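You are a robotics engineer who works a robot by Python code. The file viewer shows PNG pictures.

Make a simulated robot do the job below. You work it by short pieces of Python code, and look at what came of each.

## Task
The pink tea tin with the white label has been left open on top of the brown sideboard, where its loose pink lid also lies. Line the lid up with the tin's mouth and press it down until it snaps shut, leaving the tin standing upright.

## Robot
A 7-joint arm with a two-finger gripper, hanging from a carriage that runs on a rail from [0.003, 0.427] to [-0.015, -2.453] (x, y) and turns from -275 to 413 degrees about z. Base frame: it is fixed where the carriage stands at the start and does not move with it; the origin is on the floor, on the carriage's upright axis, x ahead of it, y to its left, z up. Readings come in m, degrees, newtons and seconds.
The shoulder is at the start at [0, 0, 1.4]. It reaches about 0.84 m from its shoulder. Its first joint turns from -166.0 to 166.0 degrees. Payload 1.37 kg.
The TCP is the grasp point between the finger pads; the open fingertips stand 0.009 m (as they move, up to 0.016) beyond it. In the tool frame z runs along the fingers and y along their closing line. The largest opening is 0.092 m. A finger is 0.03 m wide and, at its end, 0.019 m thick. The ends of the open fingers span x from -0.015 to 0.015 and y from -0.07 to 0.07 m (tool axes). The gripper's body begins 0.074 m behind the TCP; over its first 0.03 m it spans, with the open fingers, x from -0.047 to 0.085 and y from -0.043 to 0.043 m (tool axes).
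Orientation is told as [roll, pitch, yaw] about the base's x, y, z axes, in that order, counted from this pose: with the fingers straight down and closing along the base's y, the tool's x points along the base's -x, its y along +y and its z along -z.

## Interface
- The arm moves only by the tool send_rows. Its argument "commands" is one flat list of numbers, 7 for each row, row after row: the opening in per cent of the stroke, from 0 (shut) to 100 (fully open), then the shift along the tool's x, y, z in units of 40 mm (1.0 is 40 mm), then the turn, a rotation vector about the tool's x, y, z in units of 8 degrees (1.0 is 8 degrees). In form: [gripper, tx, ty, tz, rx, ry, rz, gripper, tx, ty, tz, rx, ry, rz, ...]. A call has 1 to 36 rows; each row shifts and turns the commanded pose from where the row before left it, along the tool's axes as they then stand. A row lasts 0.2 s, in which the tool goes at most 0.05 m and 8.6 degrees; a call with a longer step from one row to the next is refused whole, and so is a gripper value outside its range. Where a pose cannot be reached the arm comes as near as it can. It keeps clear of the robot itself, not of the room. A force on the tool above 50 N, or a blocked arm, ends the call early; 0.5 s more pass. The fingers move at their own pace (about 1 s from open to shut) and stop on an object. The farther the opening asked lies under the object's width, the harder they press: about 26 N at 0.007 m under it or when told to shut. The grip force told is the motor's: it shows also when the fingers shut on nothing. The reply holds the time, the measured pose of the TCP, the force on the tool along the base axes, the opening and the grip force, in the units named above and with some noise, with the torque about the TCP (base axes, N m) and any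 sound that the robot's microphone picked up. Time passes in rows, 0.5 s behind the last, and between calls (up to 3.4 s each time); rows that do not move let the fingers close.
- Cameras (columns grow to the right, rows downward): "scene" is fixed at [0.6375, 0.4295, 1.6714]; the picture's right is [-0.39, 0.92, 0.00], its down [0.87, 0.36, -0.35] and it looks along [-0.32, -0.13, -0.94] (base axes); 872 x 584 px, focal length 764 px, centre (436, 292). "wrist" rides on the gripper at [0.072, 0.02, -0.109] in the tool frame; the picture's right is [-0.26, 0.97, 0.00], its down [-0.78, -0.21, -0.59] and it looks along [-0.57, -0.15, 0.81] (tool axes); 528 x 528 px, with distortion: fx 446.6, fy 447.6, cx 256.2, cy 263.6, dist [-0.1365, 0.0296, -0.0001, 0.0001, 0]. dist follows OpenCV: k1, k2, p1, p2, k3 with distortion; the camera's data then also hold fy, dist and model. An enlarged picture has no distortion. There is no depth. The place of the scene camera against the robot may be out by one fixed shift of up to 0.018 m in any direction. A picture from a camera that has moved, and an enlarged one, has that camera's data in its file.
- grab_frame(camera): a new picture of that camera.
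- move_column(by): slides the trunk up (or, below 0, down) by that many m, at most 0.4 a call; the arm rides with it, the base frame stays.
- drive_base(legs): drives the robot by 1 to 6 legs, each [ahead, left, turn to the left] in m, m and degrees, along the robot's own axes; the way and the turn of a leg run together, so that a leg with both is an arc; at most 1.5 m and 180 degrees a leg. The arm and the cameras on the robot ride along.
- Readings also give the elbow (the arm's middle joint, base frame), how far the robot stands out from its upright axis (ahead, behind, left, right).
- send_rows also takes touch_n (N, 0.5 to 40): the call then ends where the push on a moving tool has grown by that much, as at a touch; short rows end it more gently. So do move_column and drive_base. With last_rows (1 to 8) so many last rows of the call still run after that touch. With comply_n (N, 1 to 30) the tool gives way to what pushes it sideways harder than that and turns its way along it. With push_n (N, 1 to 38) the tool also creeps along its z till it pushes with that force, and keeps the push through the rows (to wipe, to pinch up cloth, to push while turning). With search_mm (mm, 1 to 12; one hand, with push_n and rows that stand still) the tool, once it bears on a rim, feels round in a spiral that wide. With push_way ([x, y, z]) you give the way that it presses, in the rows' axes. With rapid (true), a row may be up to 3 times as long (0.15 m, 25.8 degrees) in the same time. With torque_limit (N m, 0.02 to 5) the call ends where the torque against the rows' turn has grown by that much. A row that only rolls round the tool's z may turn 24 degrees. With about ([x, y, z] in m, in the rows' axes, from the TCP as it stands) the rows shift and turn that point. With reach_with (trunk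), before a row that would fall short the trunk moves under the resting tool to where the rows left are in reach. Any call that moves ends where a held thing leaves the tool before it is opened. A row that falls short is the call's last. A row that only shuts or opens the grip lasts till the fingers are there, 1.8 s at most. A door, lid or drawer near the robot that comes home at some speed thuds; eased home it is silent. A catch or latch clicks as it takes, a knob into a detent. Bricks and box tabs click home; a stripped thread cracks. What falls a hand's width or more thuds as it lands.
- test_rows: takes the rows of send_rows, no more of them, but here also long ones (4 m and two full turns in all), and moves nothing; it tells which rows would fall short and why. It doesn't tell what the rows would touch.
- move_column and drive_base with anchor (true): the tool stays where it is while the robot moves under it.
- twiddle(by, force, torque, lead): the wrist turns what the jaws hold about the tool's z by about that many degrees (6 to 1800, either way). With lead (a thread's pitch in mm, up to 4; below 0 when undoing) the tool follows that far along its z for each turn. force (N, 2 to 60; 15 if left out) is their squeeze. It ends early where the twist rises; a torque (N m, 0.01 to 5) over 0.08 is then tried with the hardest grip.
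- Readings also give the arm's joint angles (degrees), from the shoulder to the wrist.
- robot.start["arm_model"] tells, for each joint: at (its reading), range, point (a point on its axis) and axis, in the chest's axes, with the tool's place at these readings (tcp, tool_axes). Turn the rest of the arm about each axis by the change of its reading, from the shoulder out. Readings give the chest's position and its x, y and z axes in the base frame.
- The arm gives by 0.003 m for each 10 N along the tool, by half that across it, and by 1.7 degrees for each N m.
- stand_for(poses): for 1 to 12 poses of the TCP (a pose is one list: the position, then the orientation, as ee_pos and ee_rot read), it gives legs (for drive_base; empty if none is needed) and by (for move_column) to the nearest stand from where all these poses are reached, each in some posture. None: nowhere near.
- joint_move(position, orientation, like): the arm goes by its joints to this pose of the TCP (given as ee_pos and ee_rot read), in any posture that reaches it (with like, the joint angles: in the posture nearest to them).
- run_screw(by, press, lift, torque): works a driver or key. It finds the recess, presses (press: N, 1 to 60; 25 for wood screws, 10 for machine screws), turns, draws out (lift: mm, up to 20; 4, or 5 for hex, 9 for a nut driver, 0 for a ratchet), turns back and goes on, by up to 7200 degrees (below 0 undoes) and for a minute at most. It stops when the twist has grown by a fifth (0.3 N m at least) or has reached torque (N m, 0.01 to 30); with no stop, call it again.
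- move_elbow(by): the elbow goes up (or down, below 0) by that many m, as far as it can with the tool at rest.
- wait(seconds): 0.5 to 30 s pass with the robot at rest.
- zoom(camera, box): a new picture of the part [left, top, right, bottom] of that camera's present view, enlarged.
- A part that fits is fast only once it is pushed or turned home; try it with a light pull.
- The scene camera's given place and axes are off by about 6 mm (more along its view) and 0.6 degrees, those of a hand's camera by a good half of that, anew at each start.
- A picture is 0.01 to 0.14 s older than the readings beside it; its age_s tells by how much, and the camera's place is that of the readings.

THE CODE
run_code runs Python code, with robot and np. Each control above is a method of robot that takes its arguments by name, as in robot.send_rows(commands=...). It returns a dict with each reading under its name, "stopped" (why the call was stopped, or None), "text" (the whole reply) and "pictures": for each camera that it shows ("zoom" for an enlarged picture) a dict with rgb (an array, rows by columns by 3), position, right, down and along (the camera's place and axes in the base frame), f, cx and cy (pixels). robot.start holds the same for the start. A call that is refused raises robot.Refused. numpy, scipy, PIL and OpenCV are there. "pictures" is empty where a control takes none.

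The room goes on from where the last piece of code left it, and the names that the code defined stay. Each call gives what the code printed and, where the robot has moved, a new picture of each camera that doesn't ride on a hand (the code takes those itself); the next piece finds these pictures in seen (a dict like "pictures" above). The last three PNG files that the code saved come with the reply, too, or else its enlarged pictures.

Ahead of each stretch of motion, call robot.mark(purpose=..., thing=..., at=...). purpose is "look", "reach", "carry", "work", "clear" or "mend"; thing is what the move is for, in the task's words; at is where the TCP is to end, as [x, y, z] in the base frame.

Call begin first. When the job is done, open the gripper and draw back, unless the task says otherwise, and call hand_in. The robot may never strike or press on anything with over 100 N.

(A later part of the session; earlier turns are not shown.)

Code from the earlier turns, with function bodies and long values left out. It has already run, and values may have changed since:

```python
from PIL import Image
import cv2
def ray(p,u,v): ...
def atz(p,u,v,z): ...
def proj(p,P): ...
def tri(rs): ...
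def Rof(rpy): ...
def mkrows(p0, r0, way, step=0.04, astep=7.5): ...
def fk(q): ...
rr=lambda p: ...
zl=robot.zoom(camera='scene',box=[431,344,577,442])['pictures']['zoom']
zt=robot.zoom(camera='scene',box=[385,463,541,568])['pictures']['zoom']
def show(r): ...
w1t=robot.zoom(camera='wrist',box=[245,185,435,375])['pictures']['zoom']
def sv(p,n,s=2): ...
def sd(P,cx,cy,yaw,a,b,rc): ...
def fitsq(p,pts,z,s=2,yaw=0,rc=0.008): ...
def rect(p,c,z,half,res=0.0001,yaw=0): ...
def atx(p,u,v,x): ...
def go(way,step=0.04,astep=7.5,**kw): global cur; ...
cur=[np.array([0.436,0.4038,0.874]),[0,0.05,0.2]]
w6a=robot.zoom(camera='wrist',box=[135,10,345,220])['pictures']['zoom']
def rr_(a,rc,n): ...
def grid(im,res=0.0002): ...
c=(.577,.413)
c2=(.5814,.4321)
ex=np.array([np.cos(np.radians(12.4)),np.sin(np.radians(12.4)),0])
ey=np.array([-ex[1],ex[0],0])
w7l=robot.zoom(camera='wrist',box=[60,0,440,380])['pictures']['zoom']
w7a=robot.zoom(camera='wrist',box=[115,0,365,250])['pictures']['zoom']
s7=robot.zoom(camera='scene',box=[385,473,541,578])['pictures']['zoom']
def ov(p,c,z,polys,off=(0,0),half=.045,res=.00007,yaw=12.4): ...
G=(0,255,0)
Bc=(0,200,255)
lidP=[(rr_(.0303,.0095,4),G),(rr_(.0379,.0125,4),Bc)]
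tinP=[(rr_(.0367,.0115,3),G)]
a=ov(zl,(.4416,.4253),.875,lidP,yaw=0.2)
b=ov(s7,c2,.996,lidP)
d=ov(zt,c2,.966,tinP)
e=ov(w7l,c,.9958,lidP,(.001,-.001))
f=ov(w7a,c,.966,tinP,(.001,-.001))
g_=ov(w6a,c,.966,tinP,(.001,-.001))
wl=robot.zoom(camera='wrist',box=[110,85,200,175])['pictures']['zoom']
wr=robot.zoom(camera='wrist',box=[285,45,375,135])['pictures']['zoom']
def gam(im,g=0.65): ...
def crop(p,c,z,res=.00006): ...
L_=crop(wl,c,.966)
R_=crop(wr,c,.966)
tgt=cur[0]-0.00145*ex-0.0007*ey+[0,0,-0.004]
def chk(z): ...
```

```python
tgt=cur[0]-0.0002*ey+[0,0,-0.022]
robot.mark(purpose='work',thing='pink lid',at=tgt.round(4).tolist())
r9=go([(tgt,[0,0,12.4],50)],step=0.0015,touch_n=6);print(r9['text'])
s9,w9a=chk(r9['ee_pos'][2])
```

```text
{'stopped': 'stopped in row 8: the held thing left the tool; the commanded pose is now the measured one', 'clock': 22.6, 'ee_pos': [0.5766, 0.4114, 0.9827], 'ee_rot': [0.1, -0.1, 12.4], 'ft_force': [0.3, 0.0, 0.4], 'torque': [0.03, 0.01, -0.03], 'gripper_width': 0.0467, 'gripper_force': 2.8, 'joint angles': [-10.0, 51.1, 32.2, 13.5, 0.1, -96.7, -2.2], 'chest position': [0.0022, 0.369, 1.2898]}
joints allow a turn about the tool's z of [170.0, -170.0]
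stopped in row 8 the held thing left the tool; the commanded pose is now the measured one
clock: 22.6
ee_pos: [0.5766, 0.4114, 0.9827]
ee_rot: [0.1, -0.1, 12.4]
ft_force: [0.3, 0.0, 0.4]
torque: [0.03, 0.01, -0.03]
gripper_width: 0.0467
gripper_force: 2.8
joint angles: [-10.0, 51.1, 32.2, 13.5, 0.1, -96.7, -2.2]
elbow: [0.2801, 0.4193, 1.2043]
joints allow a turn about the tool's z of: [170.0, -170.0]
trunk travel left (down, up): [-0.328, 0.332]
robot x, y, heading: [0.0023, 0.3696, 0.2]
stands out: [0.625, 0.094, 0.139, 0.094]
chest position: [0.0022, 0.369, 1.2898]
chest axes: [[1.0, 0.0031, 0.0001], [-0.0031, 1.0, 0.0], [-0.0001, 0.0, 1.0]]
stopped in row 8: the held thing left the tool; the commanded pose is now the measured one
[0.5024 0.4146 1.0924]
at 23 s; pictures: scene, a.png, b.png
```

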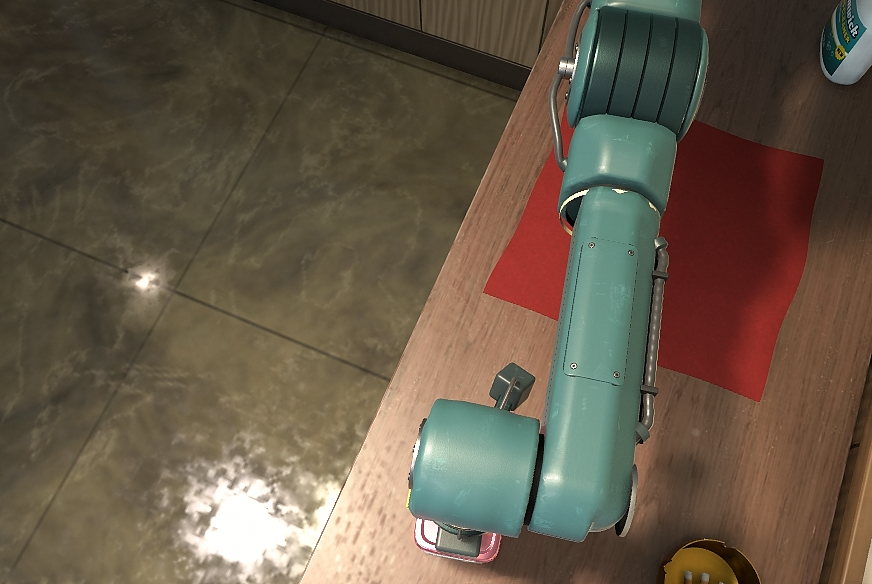

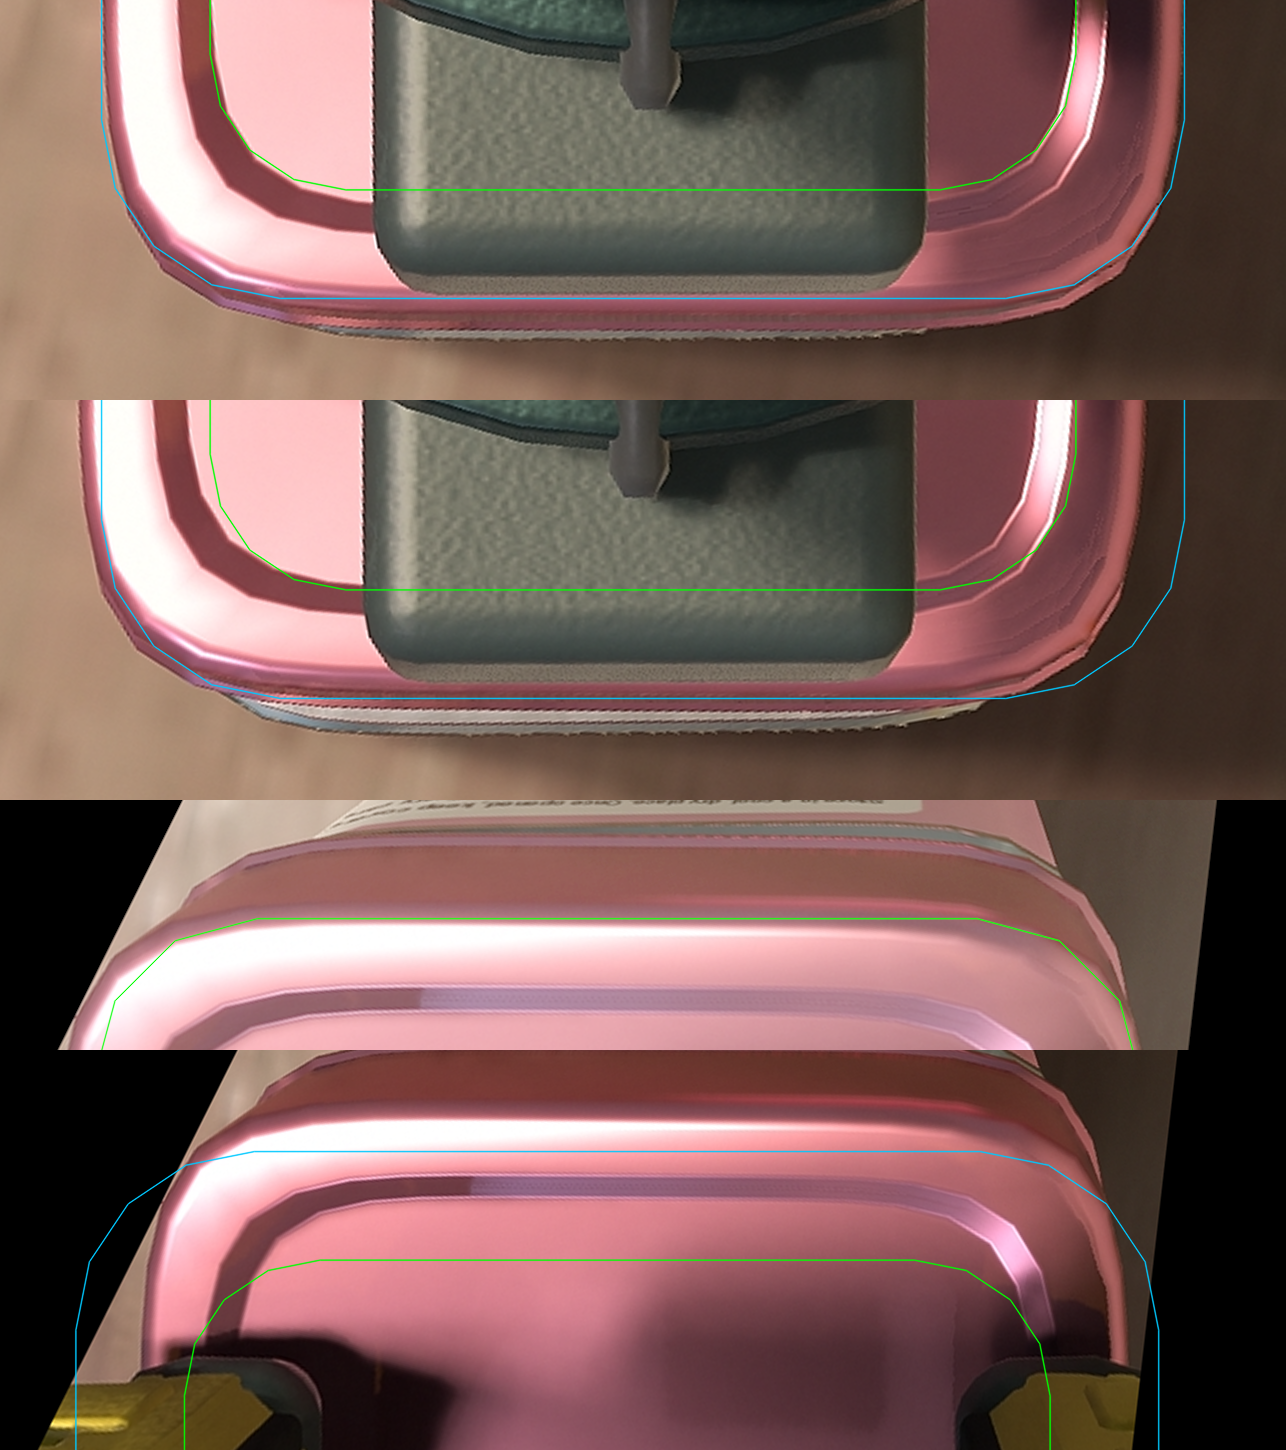

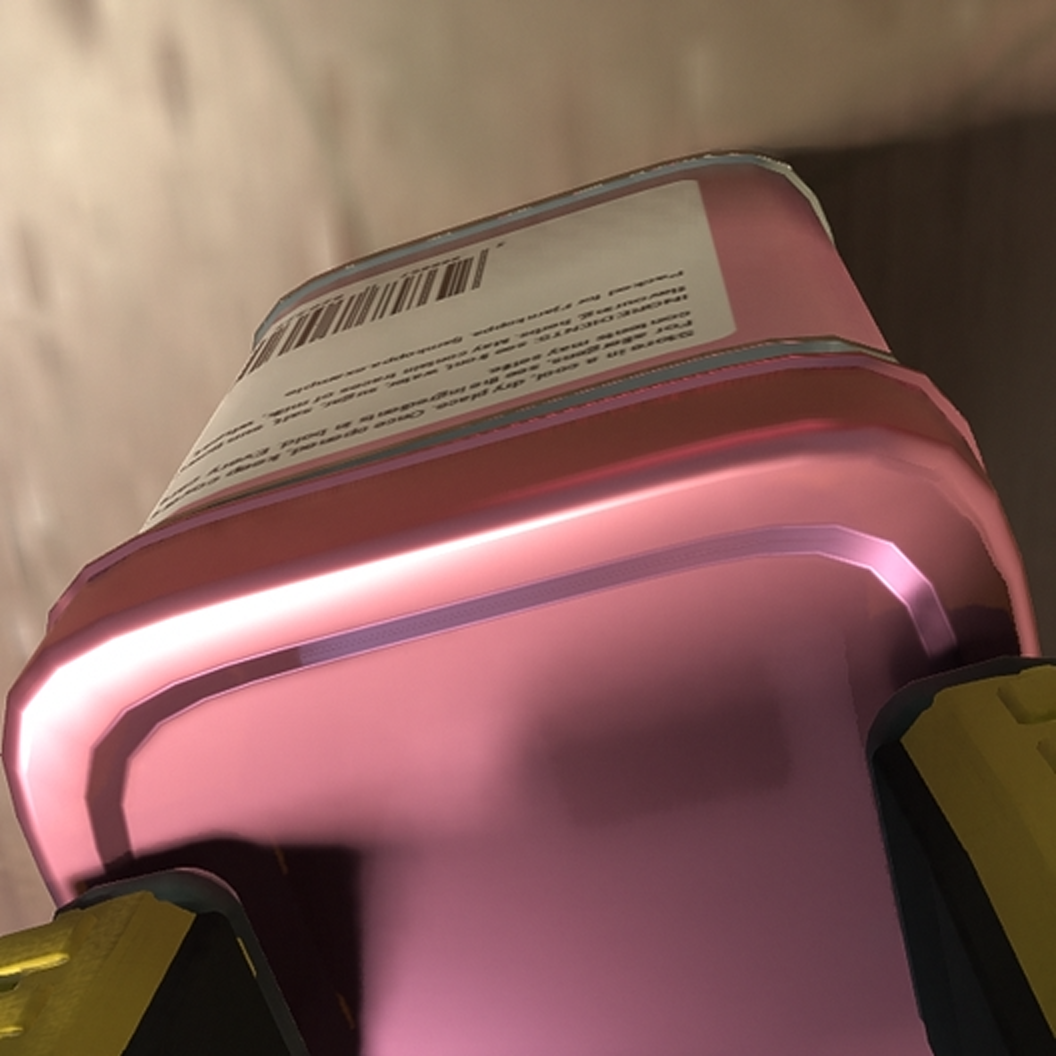

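```python
w9=robot.grab_frame(camera='wrist')['pictures']['wrist'];sv(w9,'c.png')
w9l=robot.zoom(camera='wrist',box=[60,0,440,380])['pictures']['zoom']
Image.fromarray(ov(w9l,c,.972,lidP,(0,-.003))).save('a.png')
wl=robot.zoom(camera='wrist',box=[110,85,200,175])['pictures']['zoom']
wr=robot.zoom(camera='wrist',box=[285,45,375,135])['pictures']['zoom']
Image.fromarray(cv2.resize(np.hstack([wl['rgb'],wr['rgb']]),None,fx=1.5,fy=1.5,interpolation=cv2.INTER_CUBIC)).save('b.png')
```

```text
at 23 s; pictures: c.png, a.png, b.png
```

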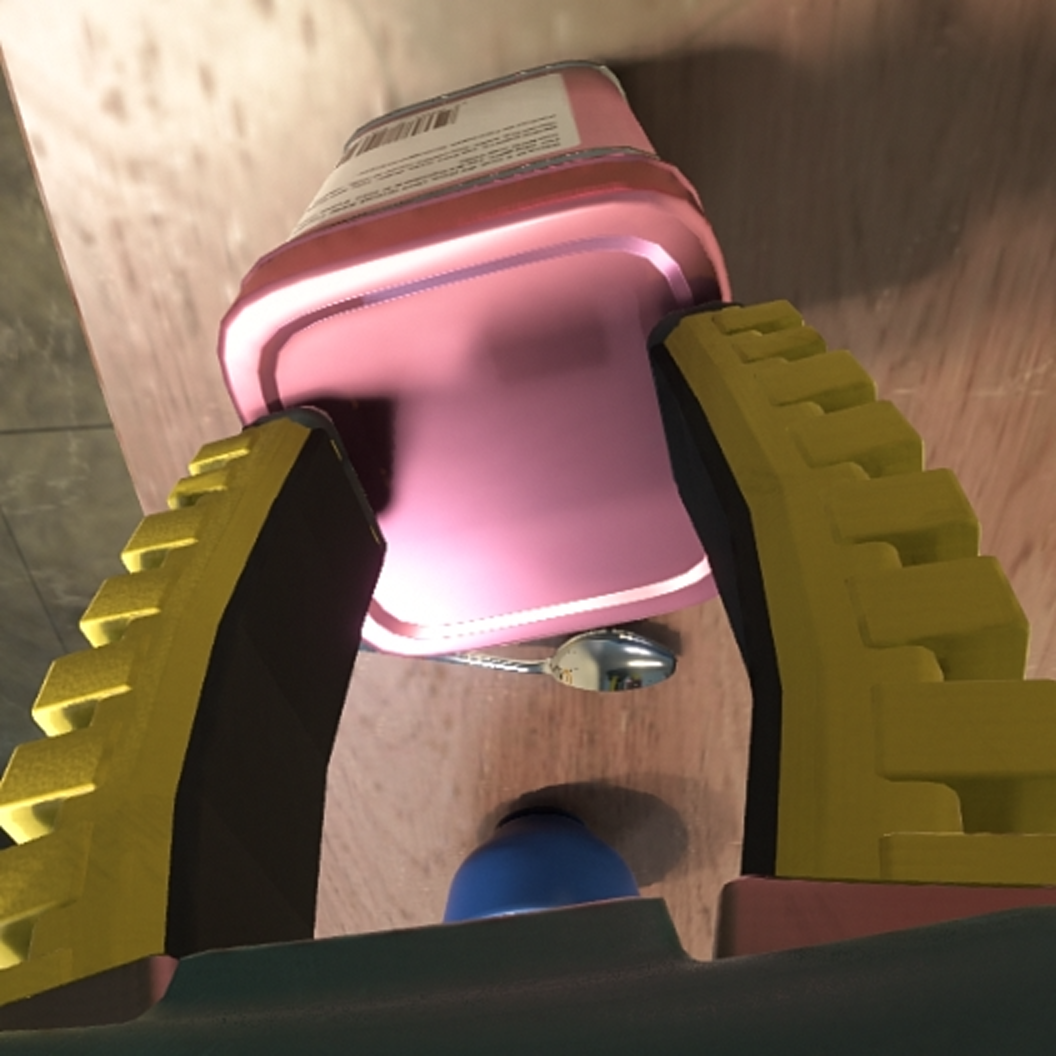

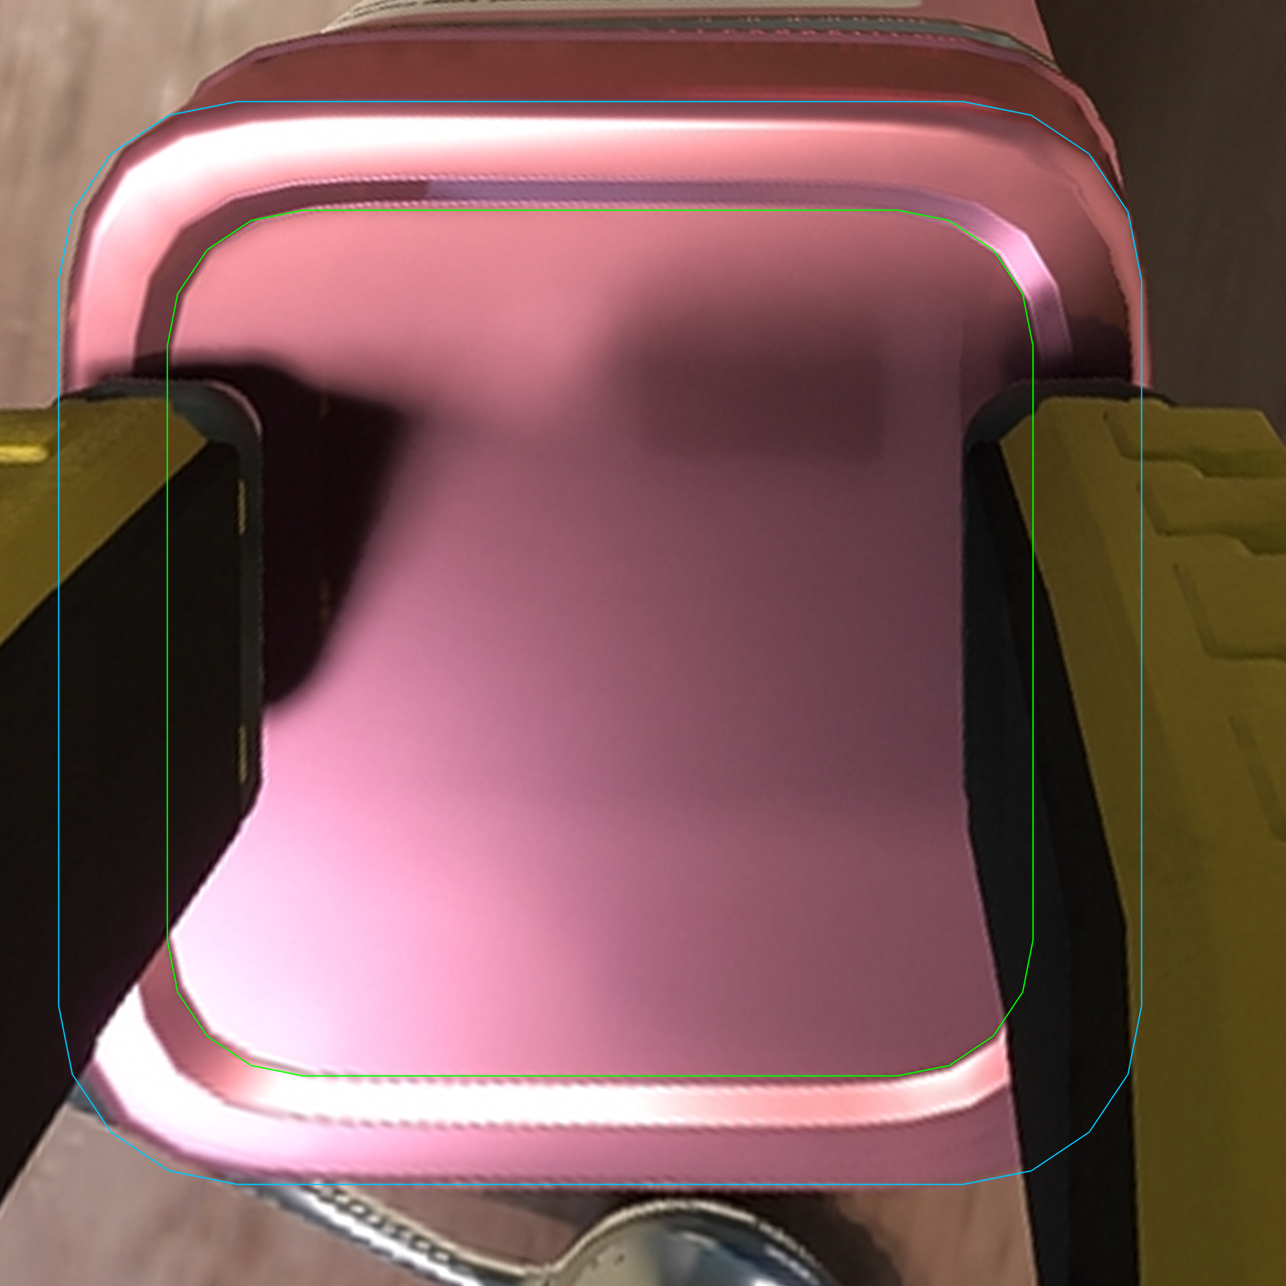

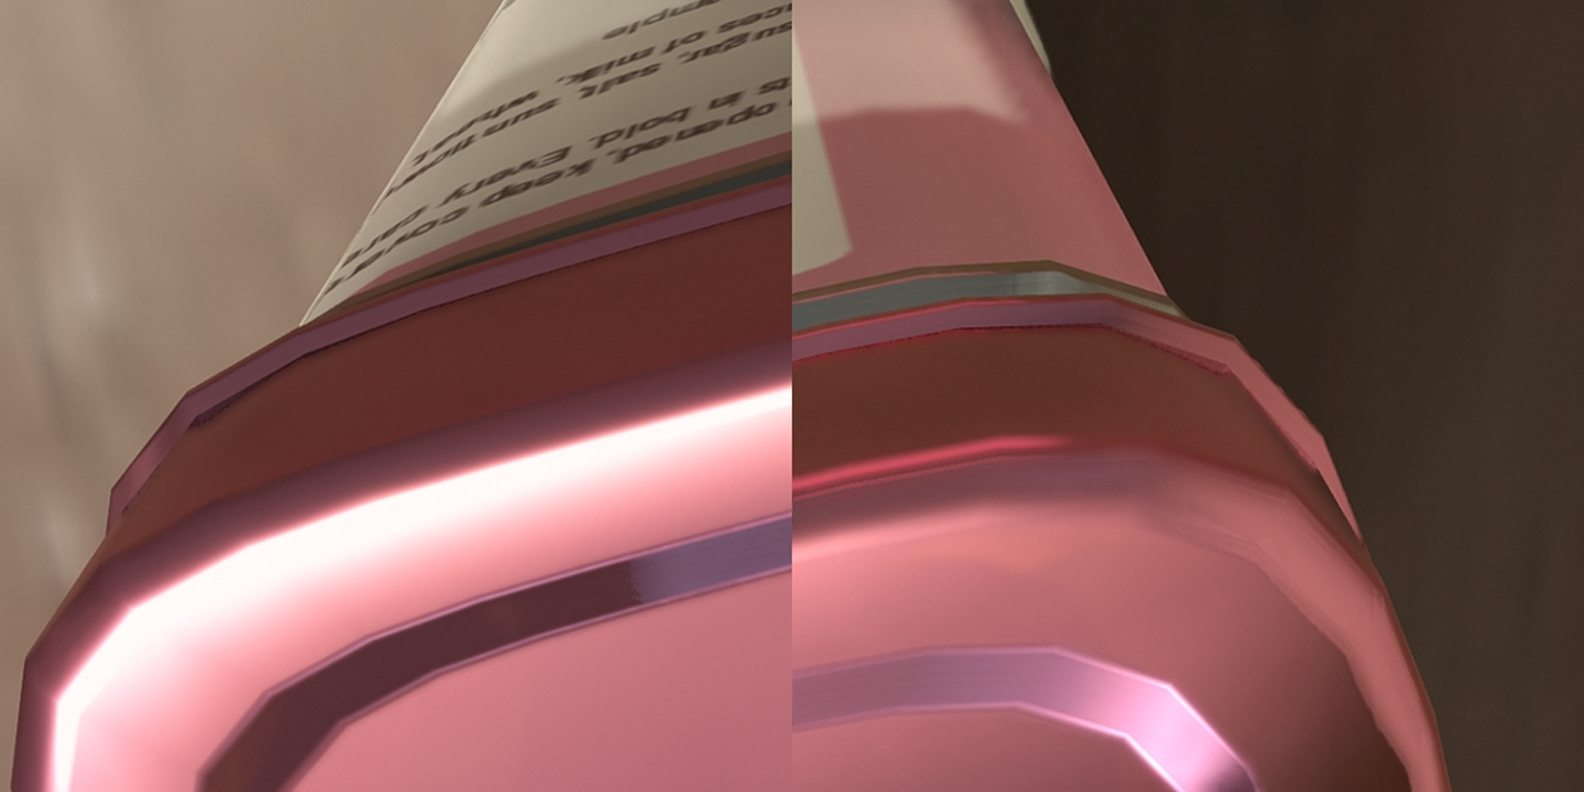

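```python
tgt=cur[0]+[0,0,-0.012]
robot.mark(purpose='work',thing='pink lid',at=tgt.round(4).tolist())
r10=go([(tgt,[0,0,12.4],50)],step=0.0012,touch_n=28);print(r10['text'])
def look(z=.972):
    w=robot.grab_frame(camera='wrist')['pictures']['wrist'];sv(w,'c.png');print(w['position'])
    wl_=robot.zoom(camera='wrist',box=[60,0,440,380])['pictures']['zoom']
    Image.fromarray(ov(wl_,c,z,lidP,(0,-.003),half=.05,res=.00008)).save('a.png')
    return w,wl_
w10,w10l=look()
```

```text
{'stopped': None, 'clock': 25.2, 'ee_pos': [0.5788, 0.411, 0.9815], 'ee_rot': [0.0, -0.3, 12.5], 'ft_force': [-7.4, 0.4, 18.2], 'torque': [0.02, 0.19, 0.0], 'gripper_width': 0.0478, 'gripper_force': 4.6, 'joint angles': [-9.9, 51.3, 31.5, 13.5, 0.1, -96.2, -2.3], 'chest position': [0.0022, 0.3691, 1.2899]}
joints allow a turn about the tool's z of [170.0, -170.0]
heard snap
clock: 25.2
ee_pos: [0.5788, 0.411, 0.9815]
ee_rot: [0.0, -0.3, 12.5]
ft_force: [-7.4, 0.4, 18.2]
torque: [0.02, 0.19, 0.0]
gripper_width: 0.0478
gripper_force: 4.6
joint angles: [-9.9, 51.3, 31.5, 13.5, 0.1, -96.2, -2.3]
elbow: [0.2808, 0.4186, 1.2064]
joints allow a turn about the tool's z of: [170.0, -170.0]
trunk travel left (down, up): [-0.328, 0.332]
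robot x, y, heading: [0.0023, 0.3696, 0.2]
stands out: [0.626, 0.094, 0.139, 0.094]
chest position: [0.0022, 0.3691, 1.2899]
chest axes: [[1.0, 0.0031, 0.0001], [-0.0031, 1.0, 0.0001], [-0.0001, -0.0001, 1.0]]
heard: snap
[0.5033 0.4147 1.0888]
at 25 s; pictures: scene, c.png, a.png
```

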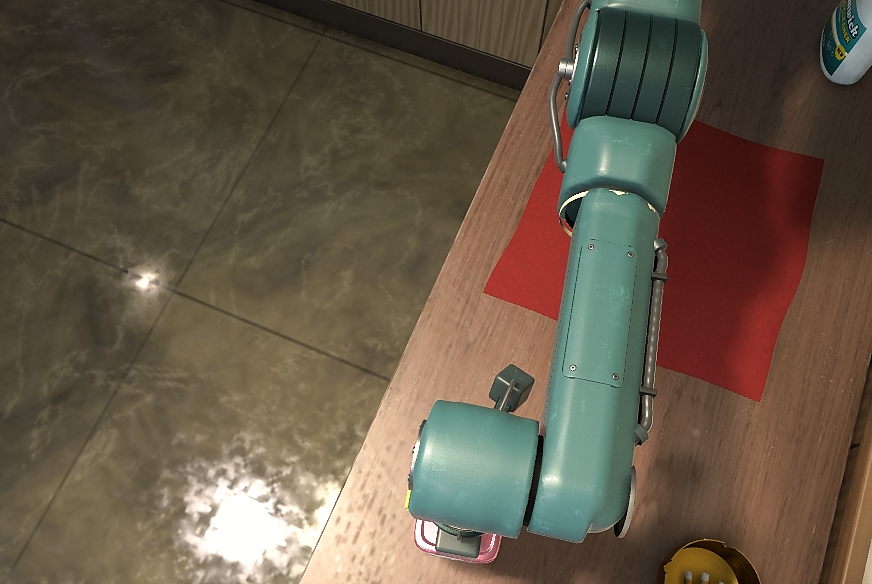

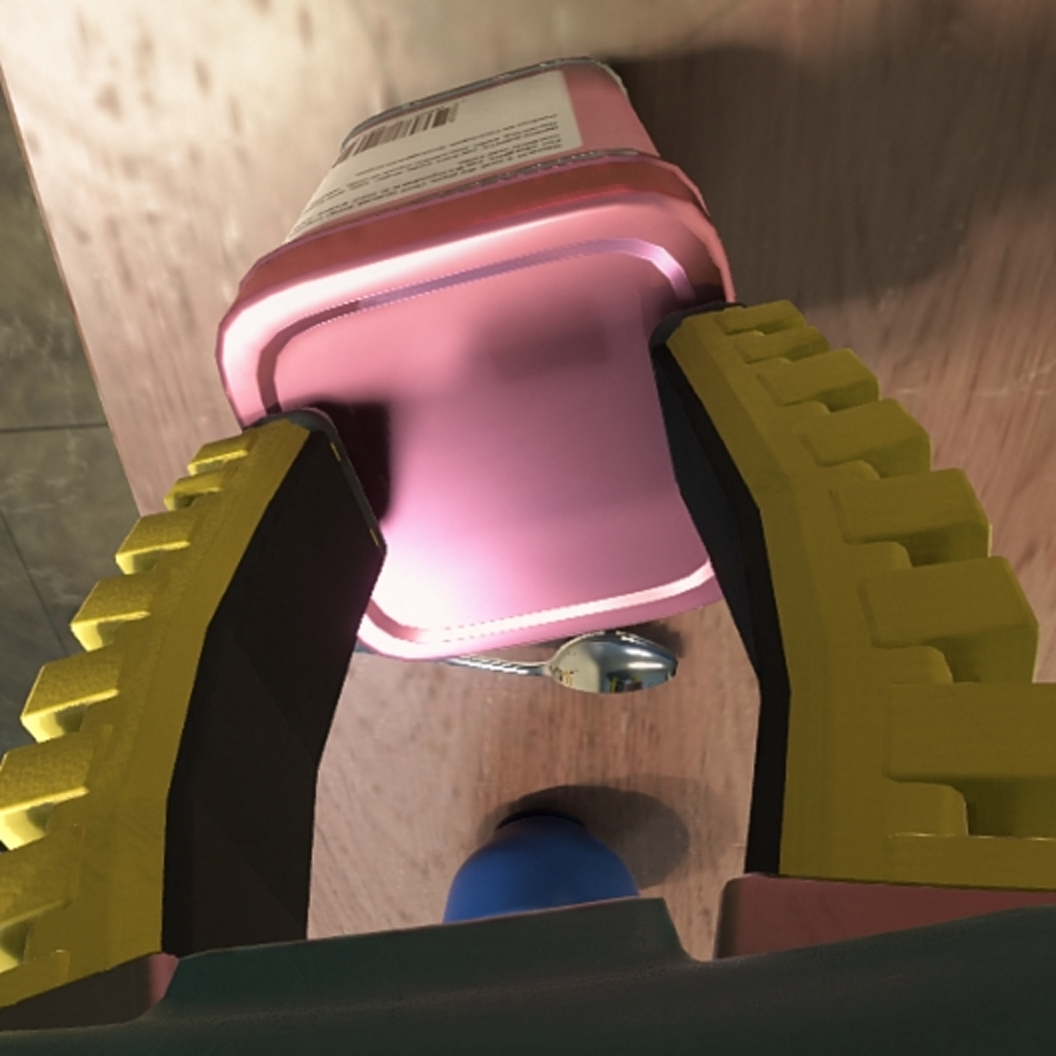

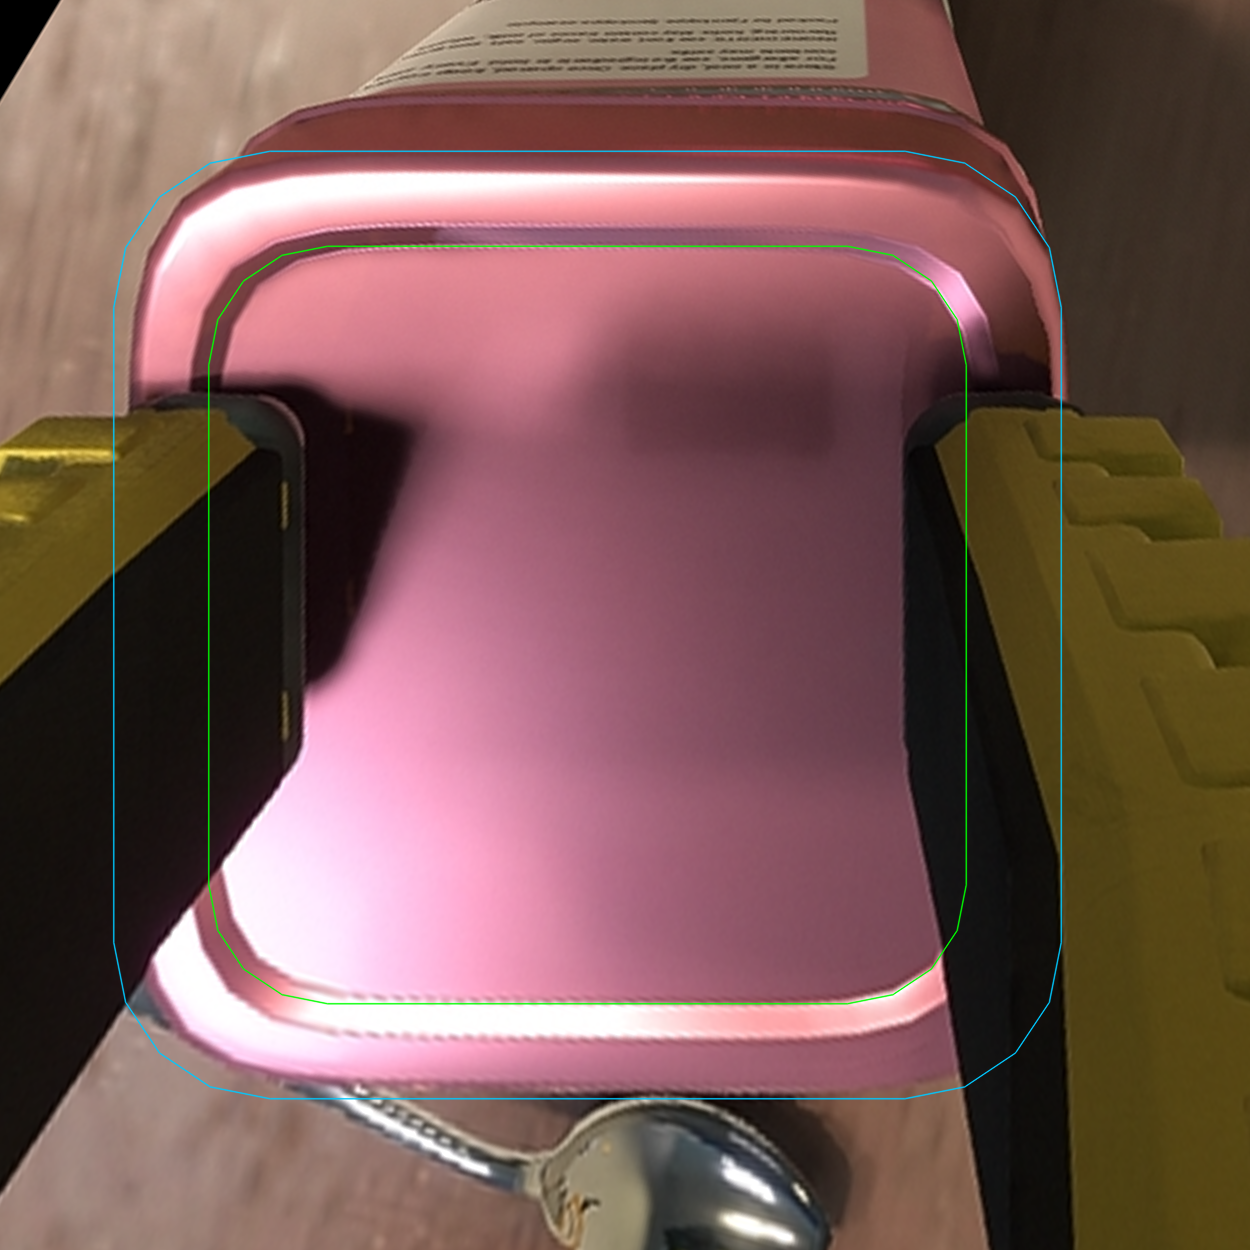

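```python
p=cur[0].copy()
g=p-0.0015*ey;g[2]=0.9705
robot.mark(purpose='reach',thing='pink lid',at=g.round(4).tolist())
Y=[0,0,12.4]
r11=go([([p[0],p[1],0.985],Y,50,4),([p[0],p[1],0.994],Y,50,1),([p[0],p[1],0.994],Y,100,1)])
w11,w11l=look()
wl=robot.zoom(camera='wrist',box=[115,0,365,250])['pictures']['zoom'];sv(wl,'b.png')
```

```text
{'stopped': 'stopped in row 5: the held thing left the tool; the commanded pose is now the measured one', 'clock': 26.5, 'ee_pos': [0.5773, 0.4104, 0.9937], 'ee_rot': [0.1, -0.1, 12.4], 'ft_force': [0.5, 0.5, 0.2], 'torque': [0.03, -0.02, 0.01], 'gripper_width': 0.0461, 'gripper_force': 2.1, 'joint angles': [-9.9, 51.4, 32.9, 13.7, 0.1, -97.8, -2.3], 'chest position': [0.0022, 0.3689, 1.2898]}
joints allow a turn about the tool's z of [170.0, -170.0]
stopped in row 5 the held thing left the tool; the commanded pose is now the measured one
[0.503  0.4129 1.1006]
at 26 s; pictures: scene, c.png, a.png, b.png
```

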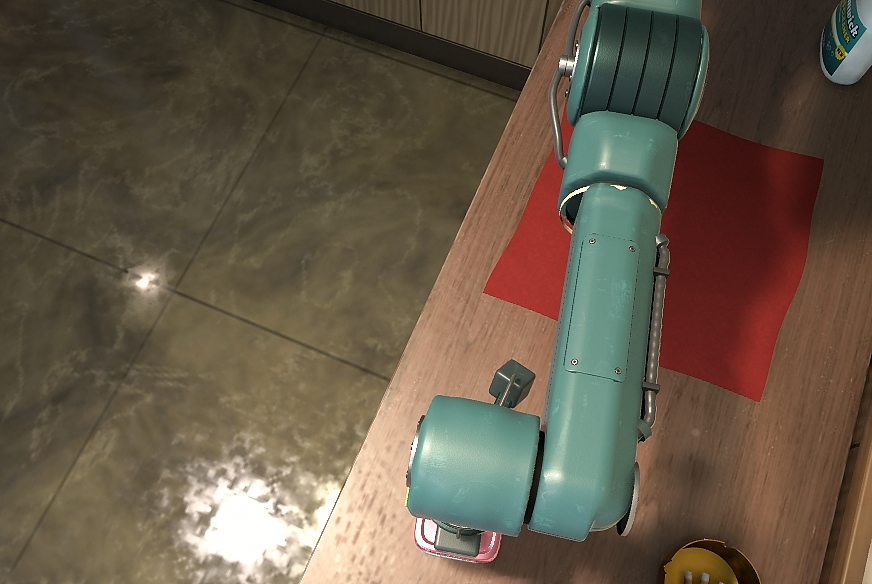

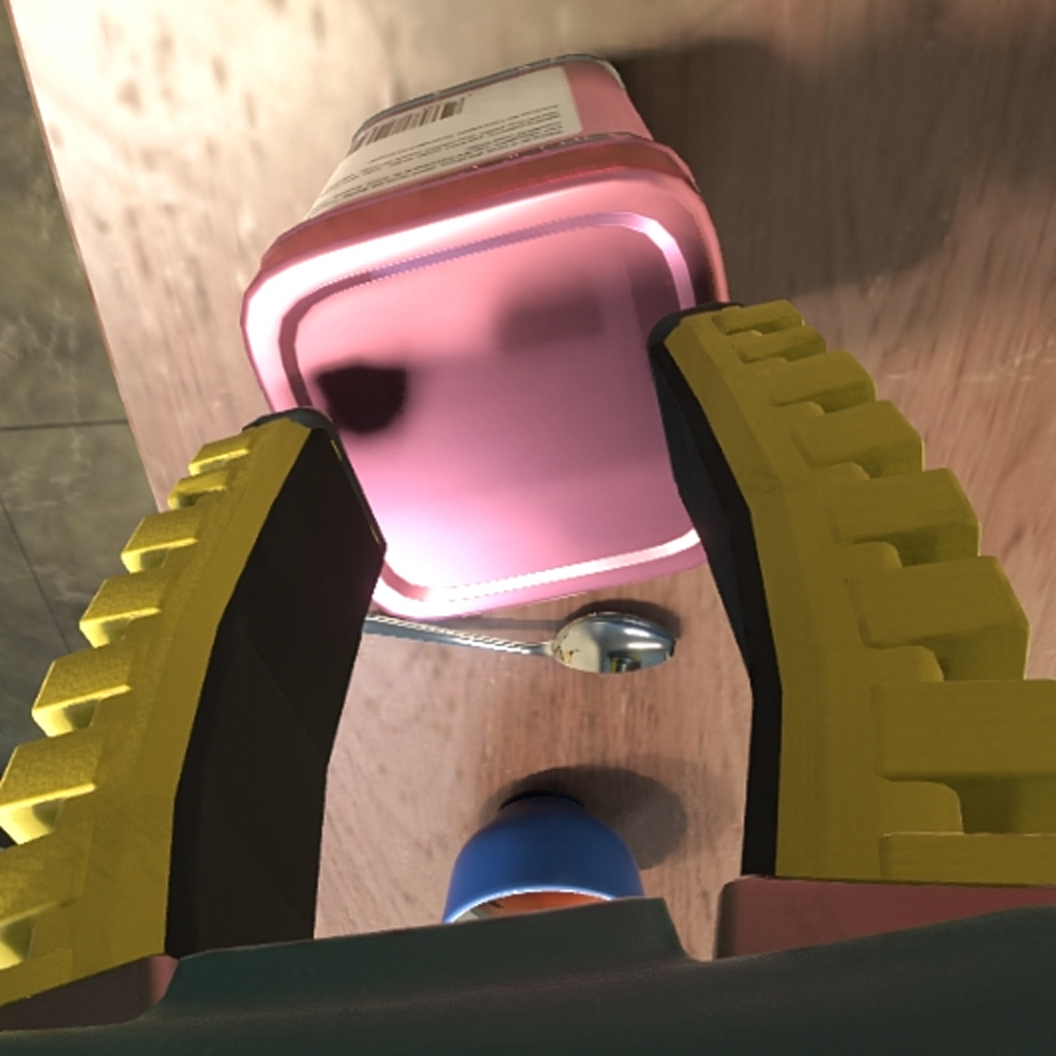

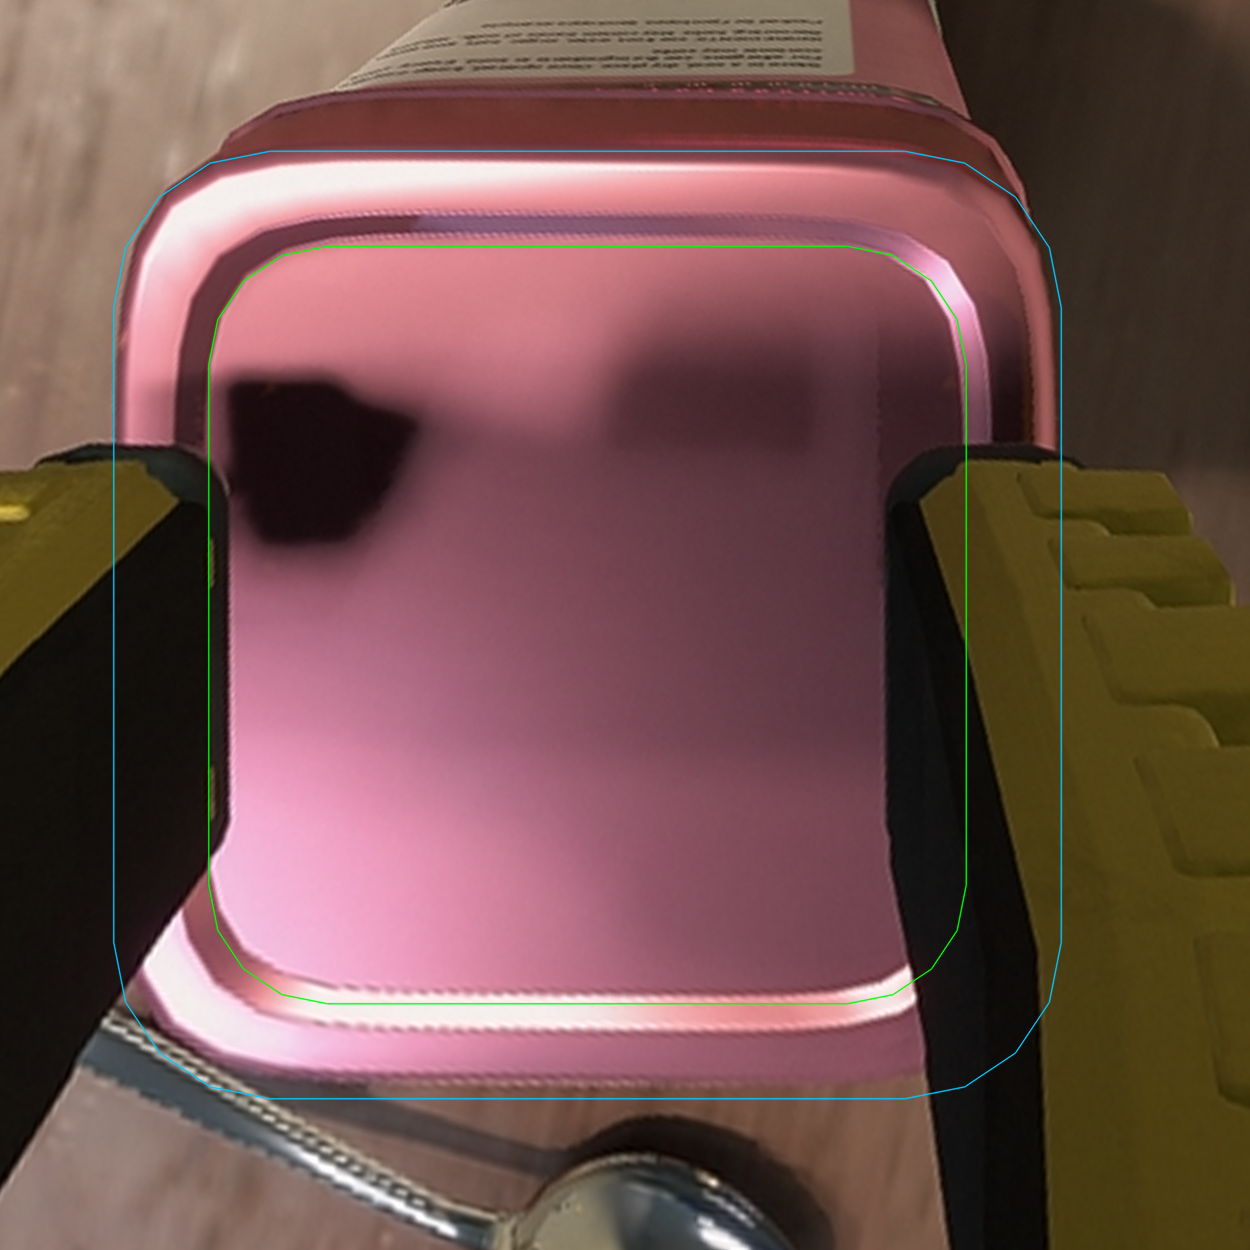

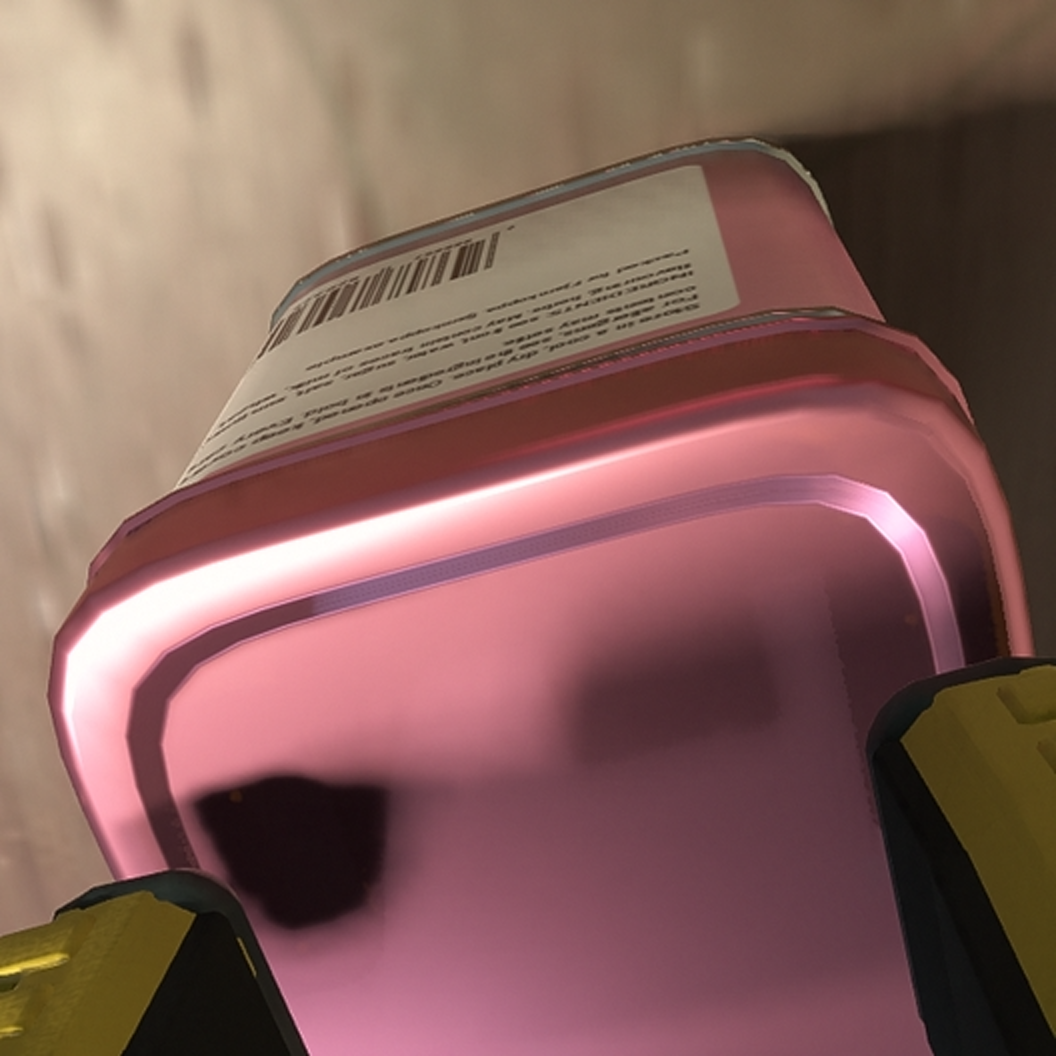

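```python
p=cur[0].copy();g=p-0.001*ex+[0,0,-0.0215]
robot.mark(purpose='reach',thing='pink lid',at=g.round(4).tolist())
r12=go([(p,Y,100,1),(g,Y,100,3)],touch_n=6)
if not r12['stopped']:
    r13=robot.send_rows(commands=[80,0,0,0,0,0,0, 62,0,0,0,0,0,0, 62,0,0,0,0,0,0]);show(r13)
    wa=robot.zoom(camera='wrist',box=[60,0,440,380])['pictures']['zoom']
    robot.mark(purpose='work',thing='pink lid',at=(g+[0,0,.007]).round(4).tolist())
    r14=go([(g+[0,0,.007],Y,62,3),(g+[0,0,.007],Y,62,3)])
    wb=robot.zoom(camera='wrist',box=[60,0,440,380])['pictures']['zoom']
    Image.fromarray(cv2.resize(np.hstack([wa['rgb'],wb['rgb']]),None,fx=1.5,fy=1.5,interpolation=cv2.INTER_CUBIC)).save('a.png')
    Image.fromarray(cv2.resize(np.clip(cv2.absdiff(wa['rgb'],wb['rgb']).astype(int)*4,0,255).astype(np.uint8),None,fx=1.5,fy=1.5)).save('b.png')
```

```text
{'stopped': None, 'clock': 28.3, 'ee_pos': [0.5769, 0.4081, 0.9713], 'ee_rot': [0.1, -0.1, 12.4], 'ft_force': [0.4, 0.5, 0.5], 'torque': [0.01, 0.02, 0.01], 'gripper_width': 0.0918, 'gripper_force': 0.0, 'joint angles': [-9.8, 50.5, 31.2, 13.8, 0.1, -95.4, -2.4], 'chest position': [0.002, 0.369, 1.2898]}
joints allow a turn about the tool's z of [170.0, -170.0]
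{'stopped': None, 'clock': 29.7, 'ee_pos': [0.5773, 0.4086, 0.9731], 'ee_rot': [0.2, -0.2, 12.4], 'ft_force': [-1.5, 0.1, 2.8], 'torque': [0.01, -0.01, 0.01], 'gripper_width': 0.0662, 'gripper_force': 24.9, 'joint angles': [-9.8, 50.5, 31.4, 13.8, 0.2, -95.5, -2.4], 'chest position': [0.0021, 0.369, 1.2898]}
mean force [-0.47, -0.16, 1.09]
joints allow a turn about the tool's z of [170.0, -170.0]
{'stopped': 'stopped in row 6: the held thing left the tool; the commanded pose is now the measured one', 'clock': 31.6, 'ee_pos': [0.5788, 0.4087, 0.9806], 'ee_rot': [0.0, -0.3, 12.4], 'ft_force': [0.1, 1.0, 0.5], 'torque': [-0.04, 0.01, -0.01], 'gripper_width': 0.0588, 'gripper_force': 2.0, 'joint angles': [-9.8, 51.1, 31.7, 13.8, 0.0, -96.3, -2.4], 'chest position': [0.0021, 0.369, 1.2897]}
mean force [-0.3, -0.32, 4.3]
joints allow a turn about the tool's z of [170.0, -170.0]
stopped in row 6 the held thing left the tool; the commanded pose is now the measured one
at 32 s; pictures: scene, a.png, b.png
```

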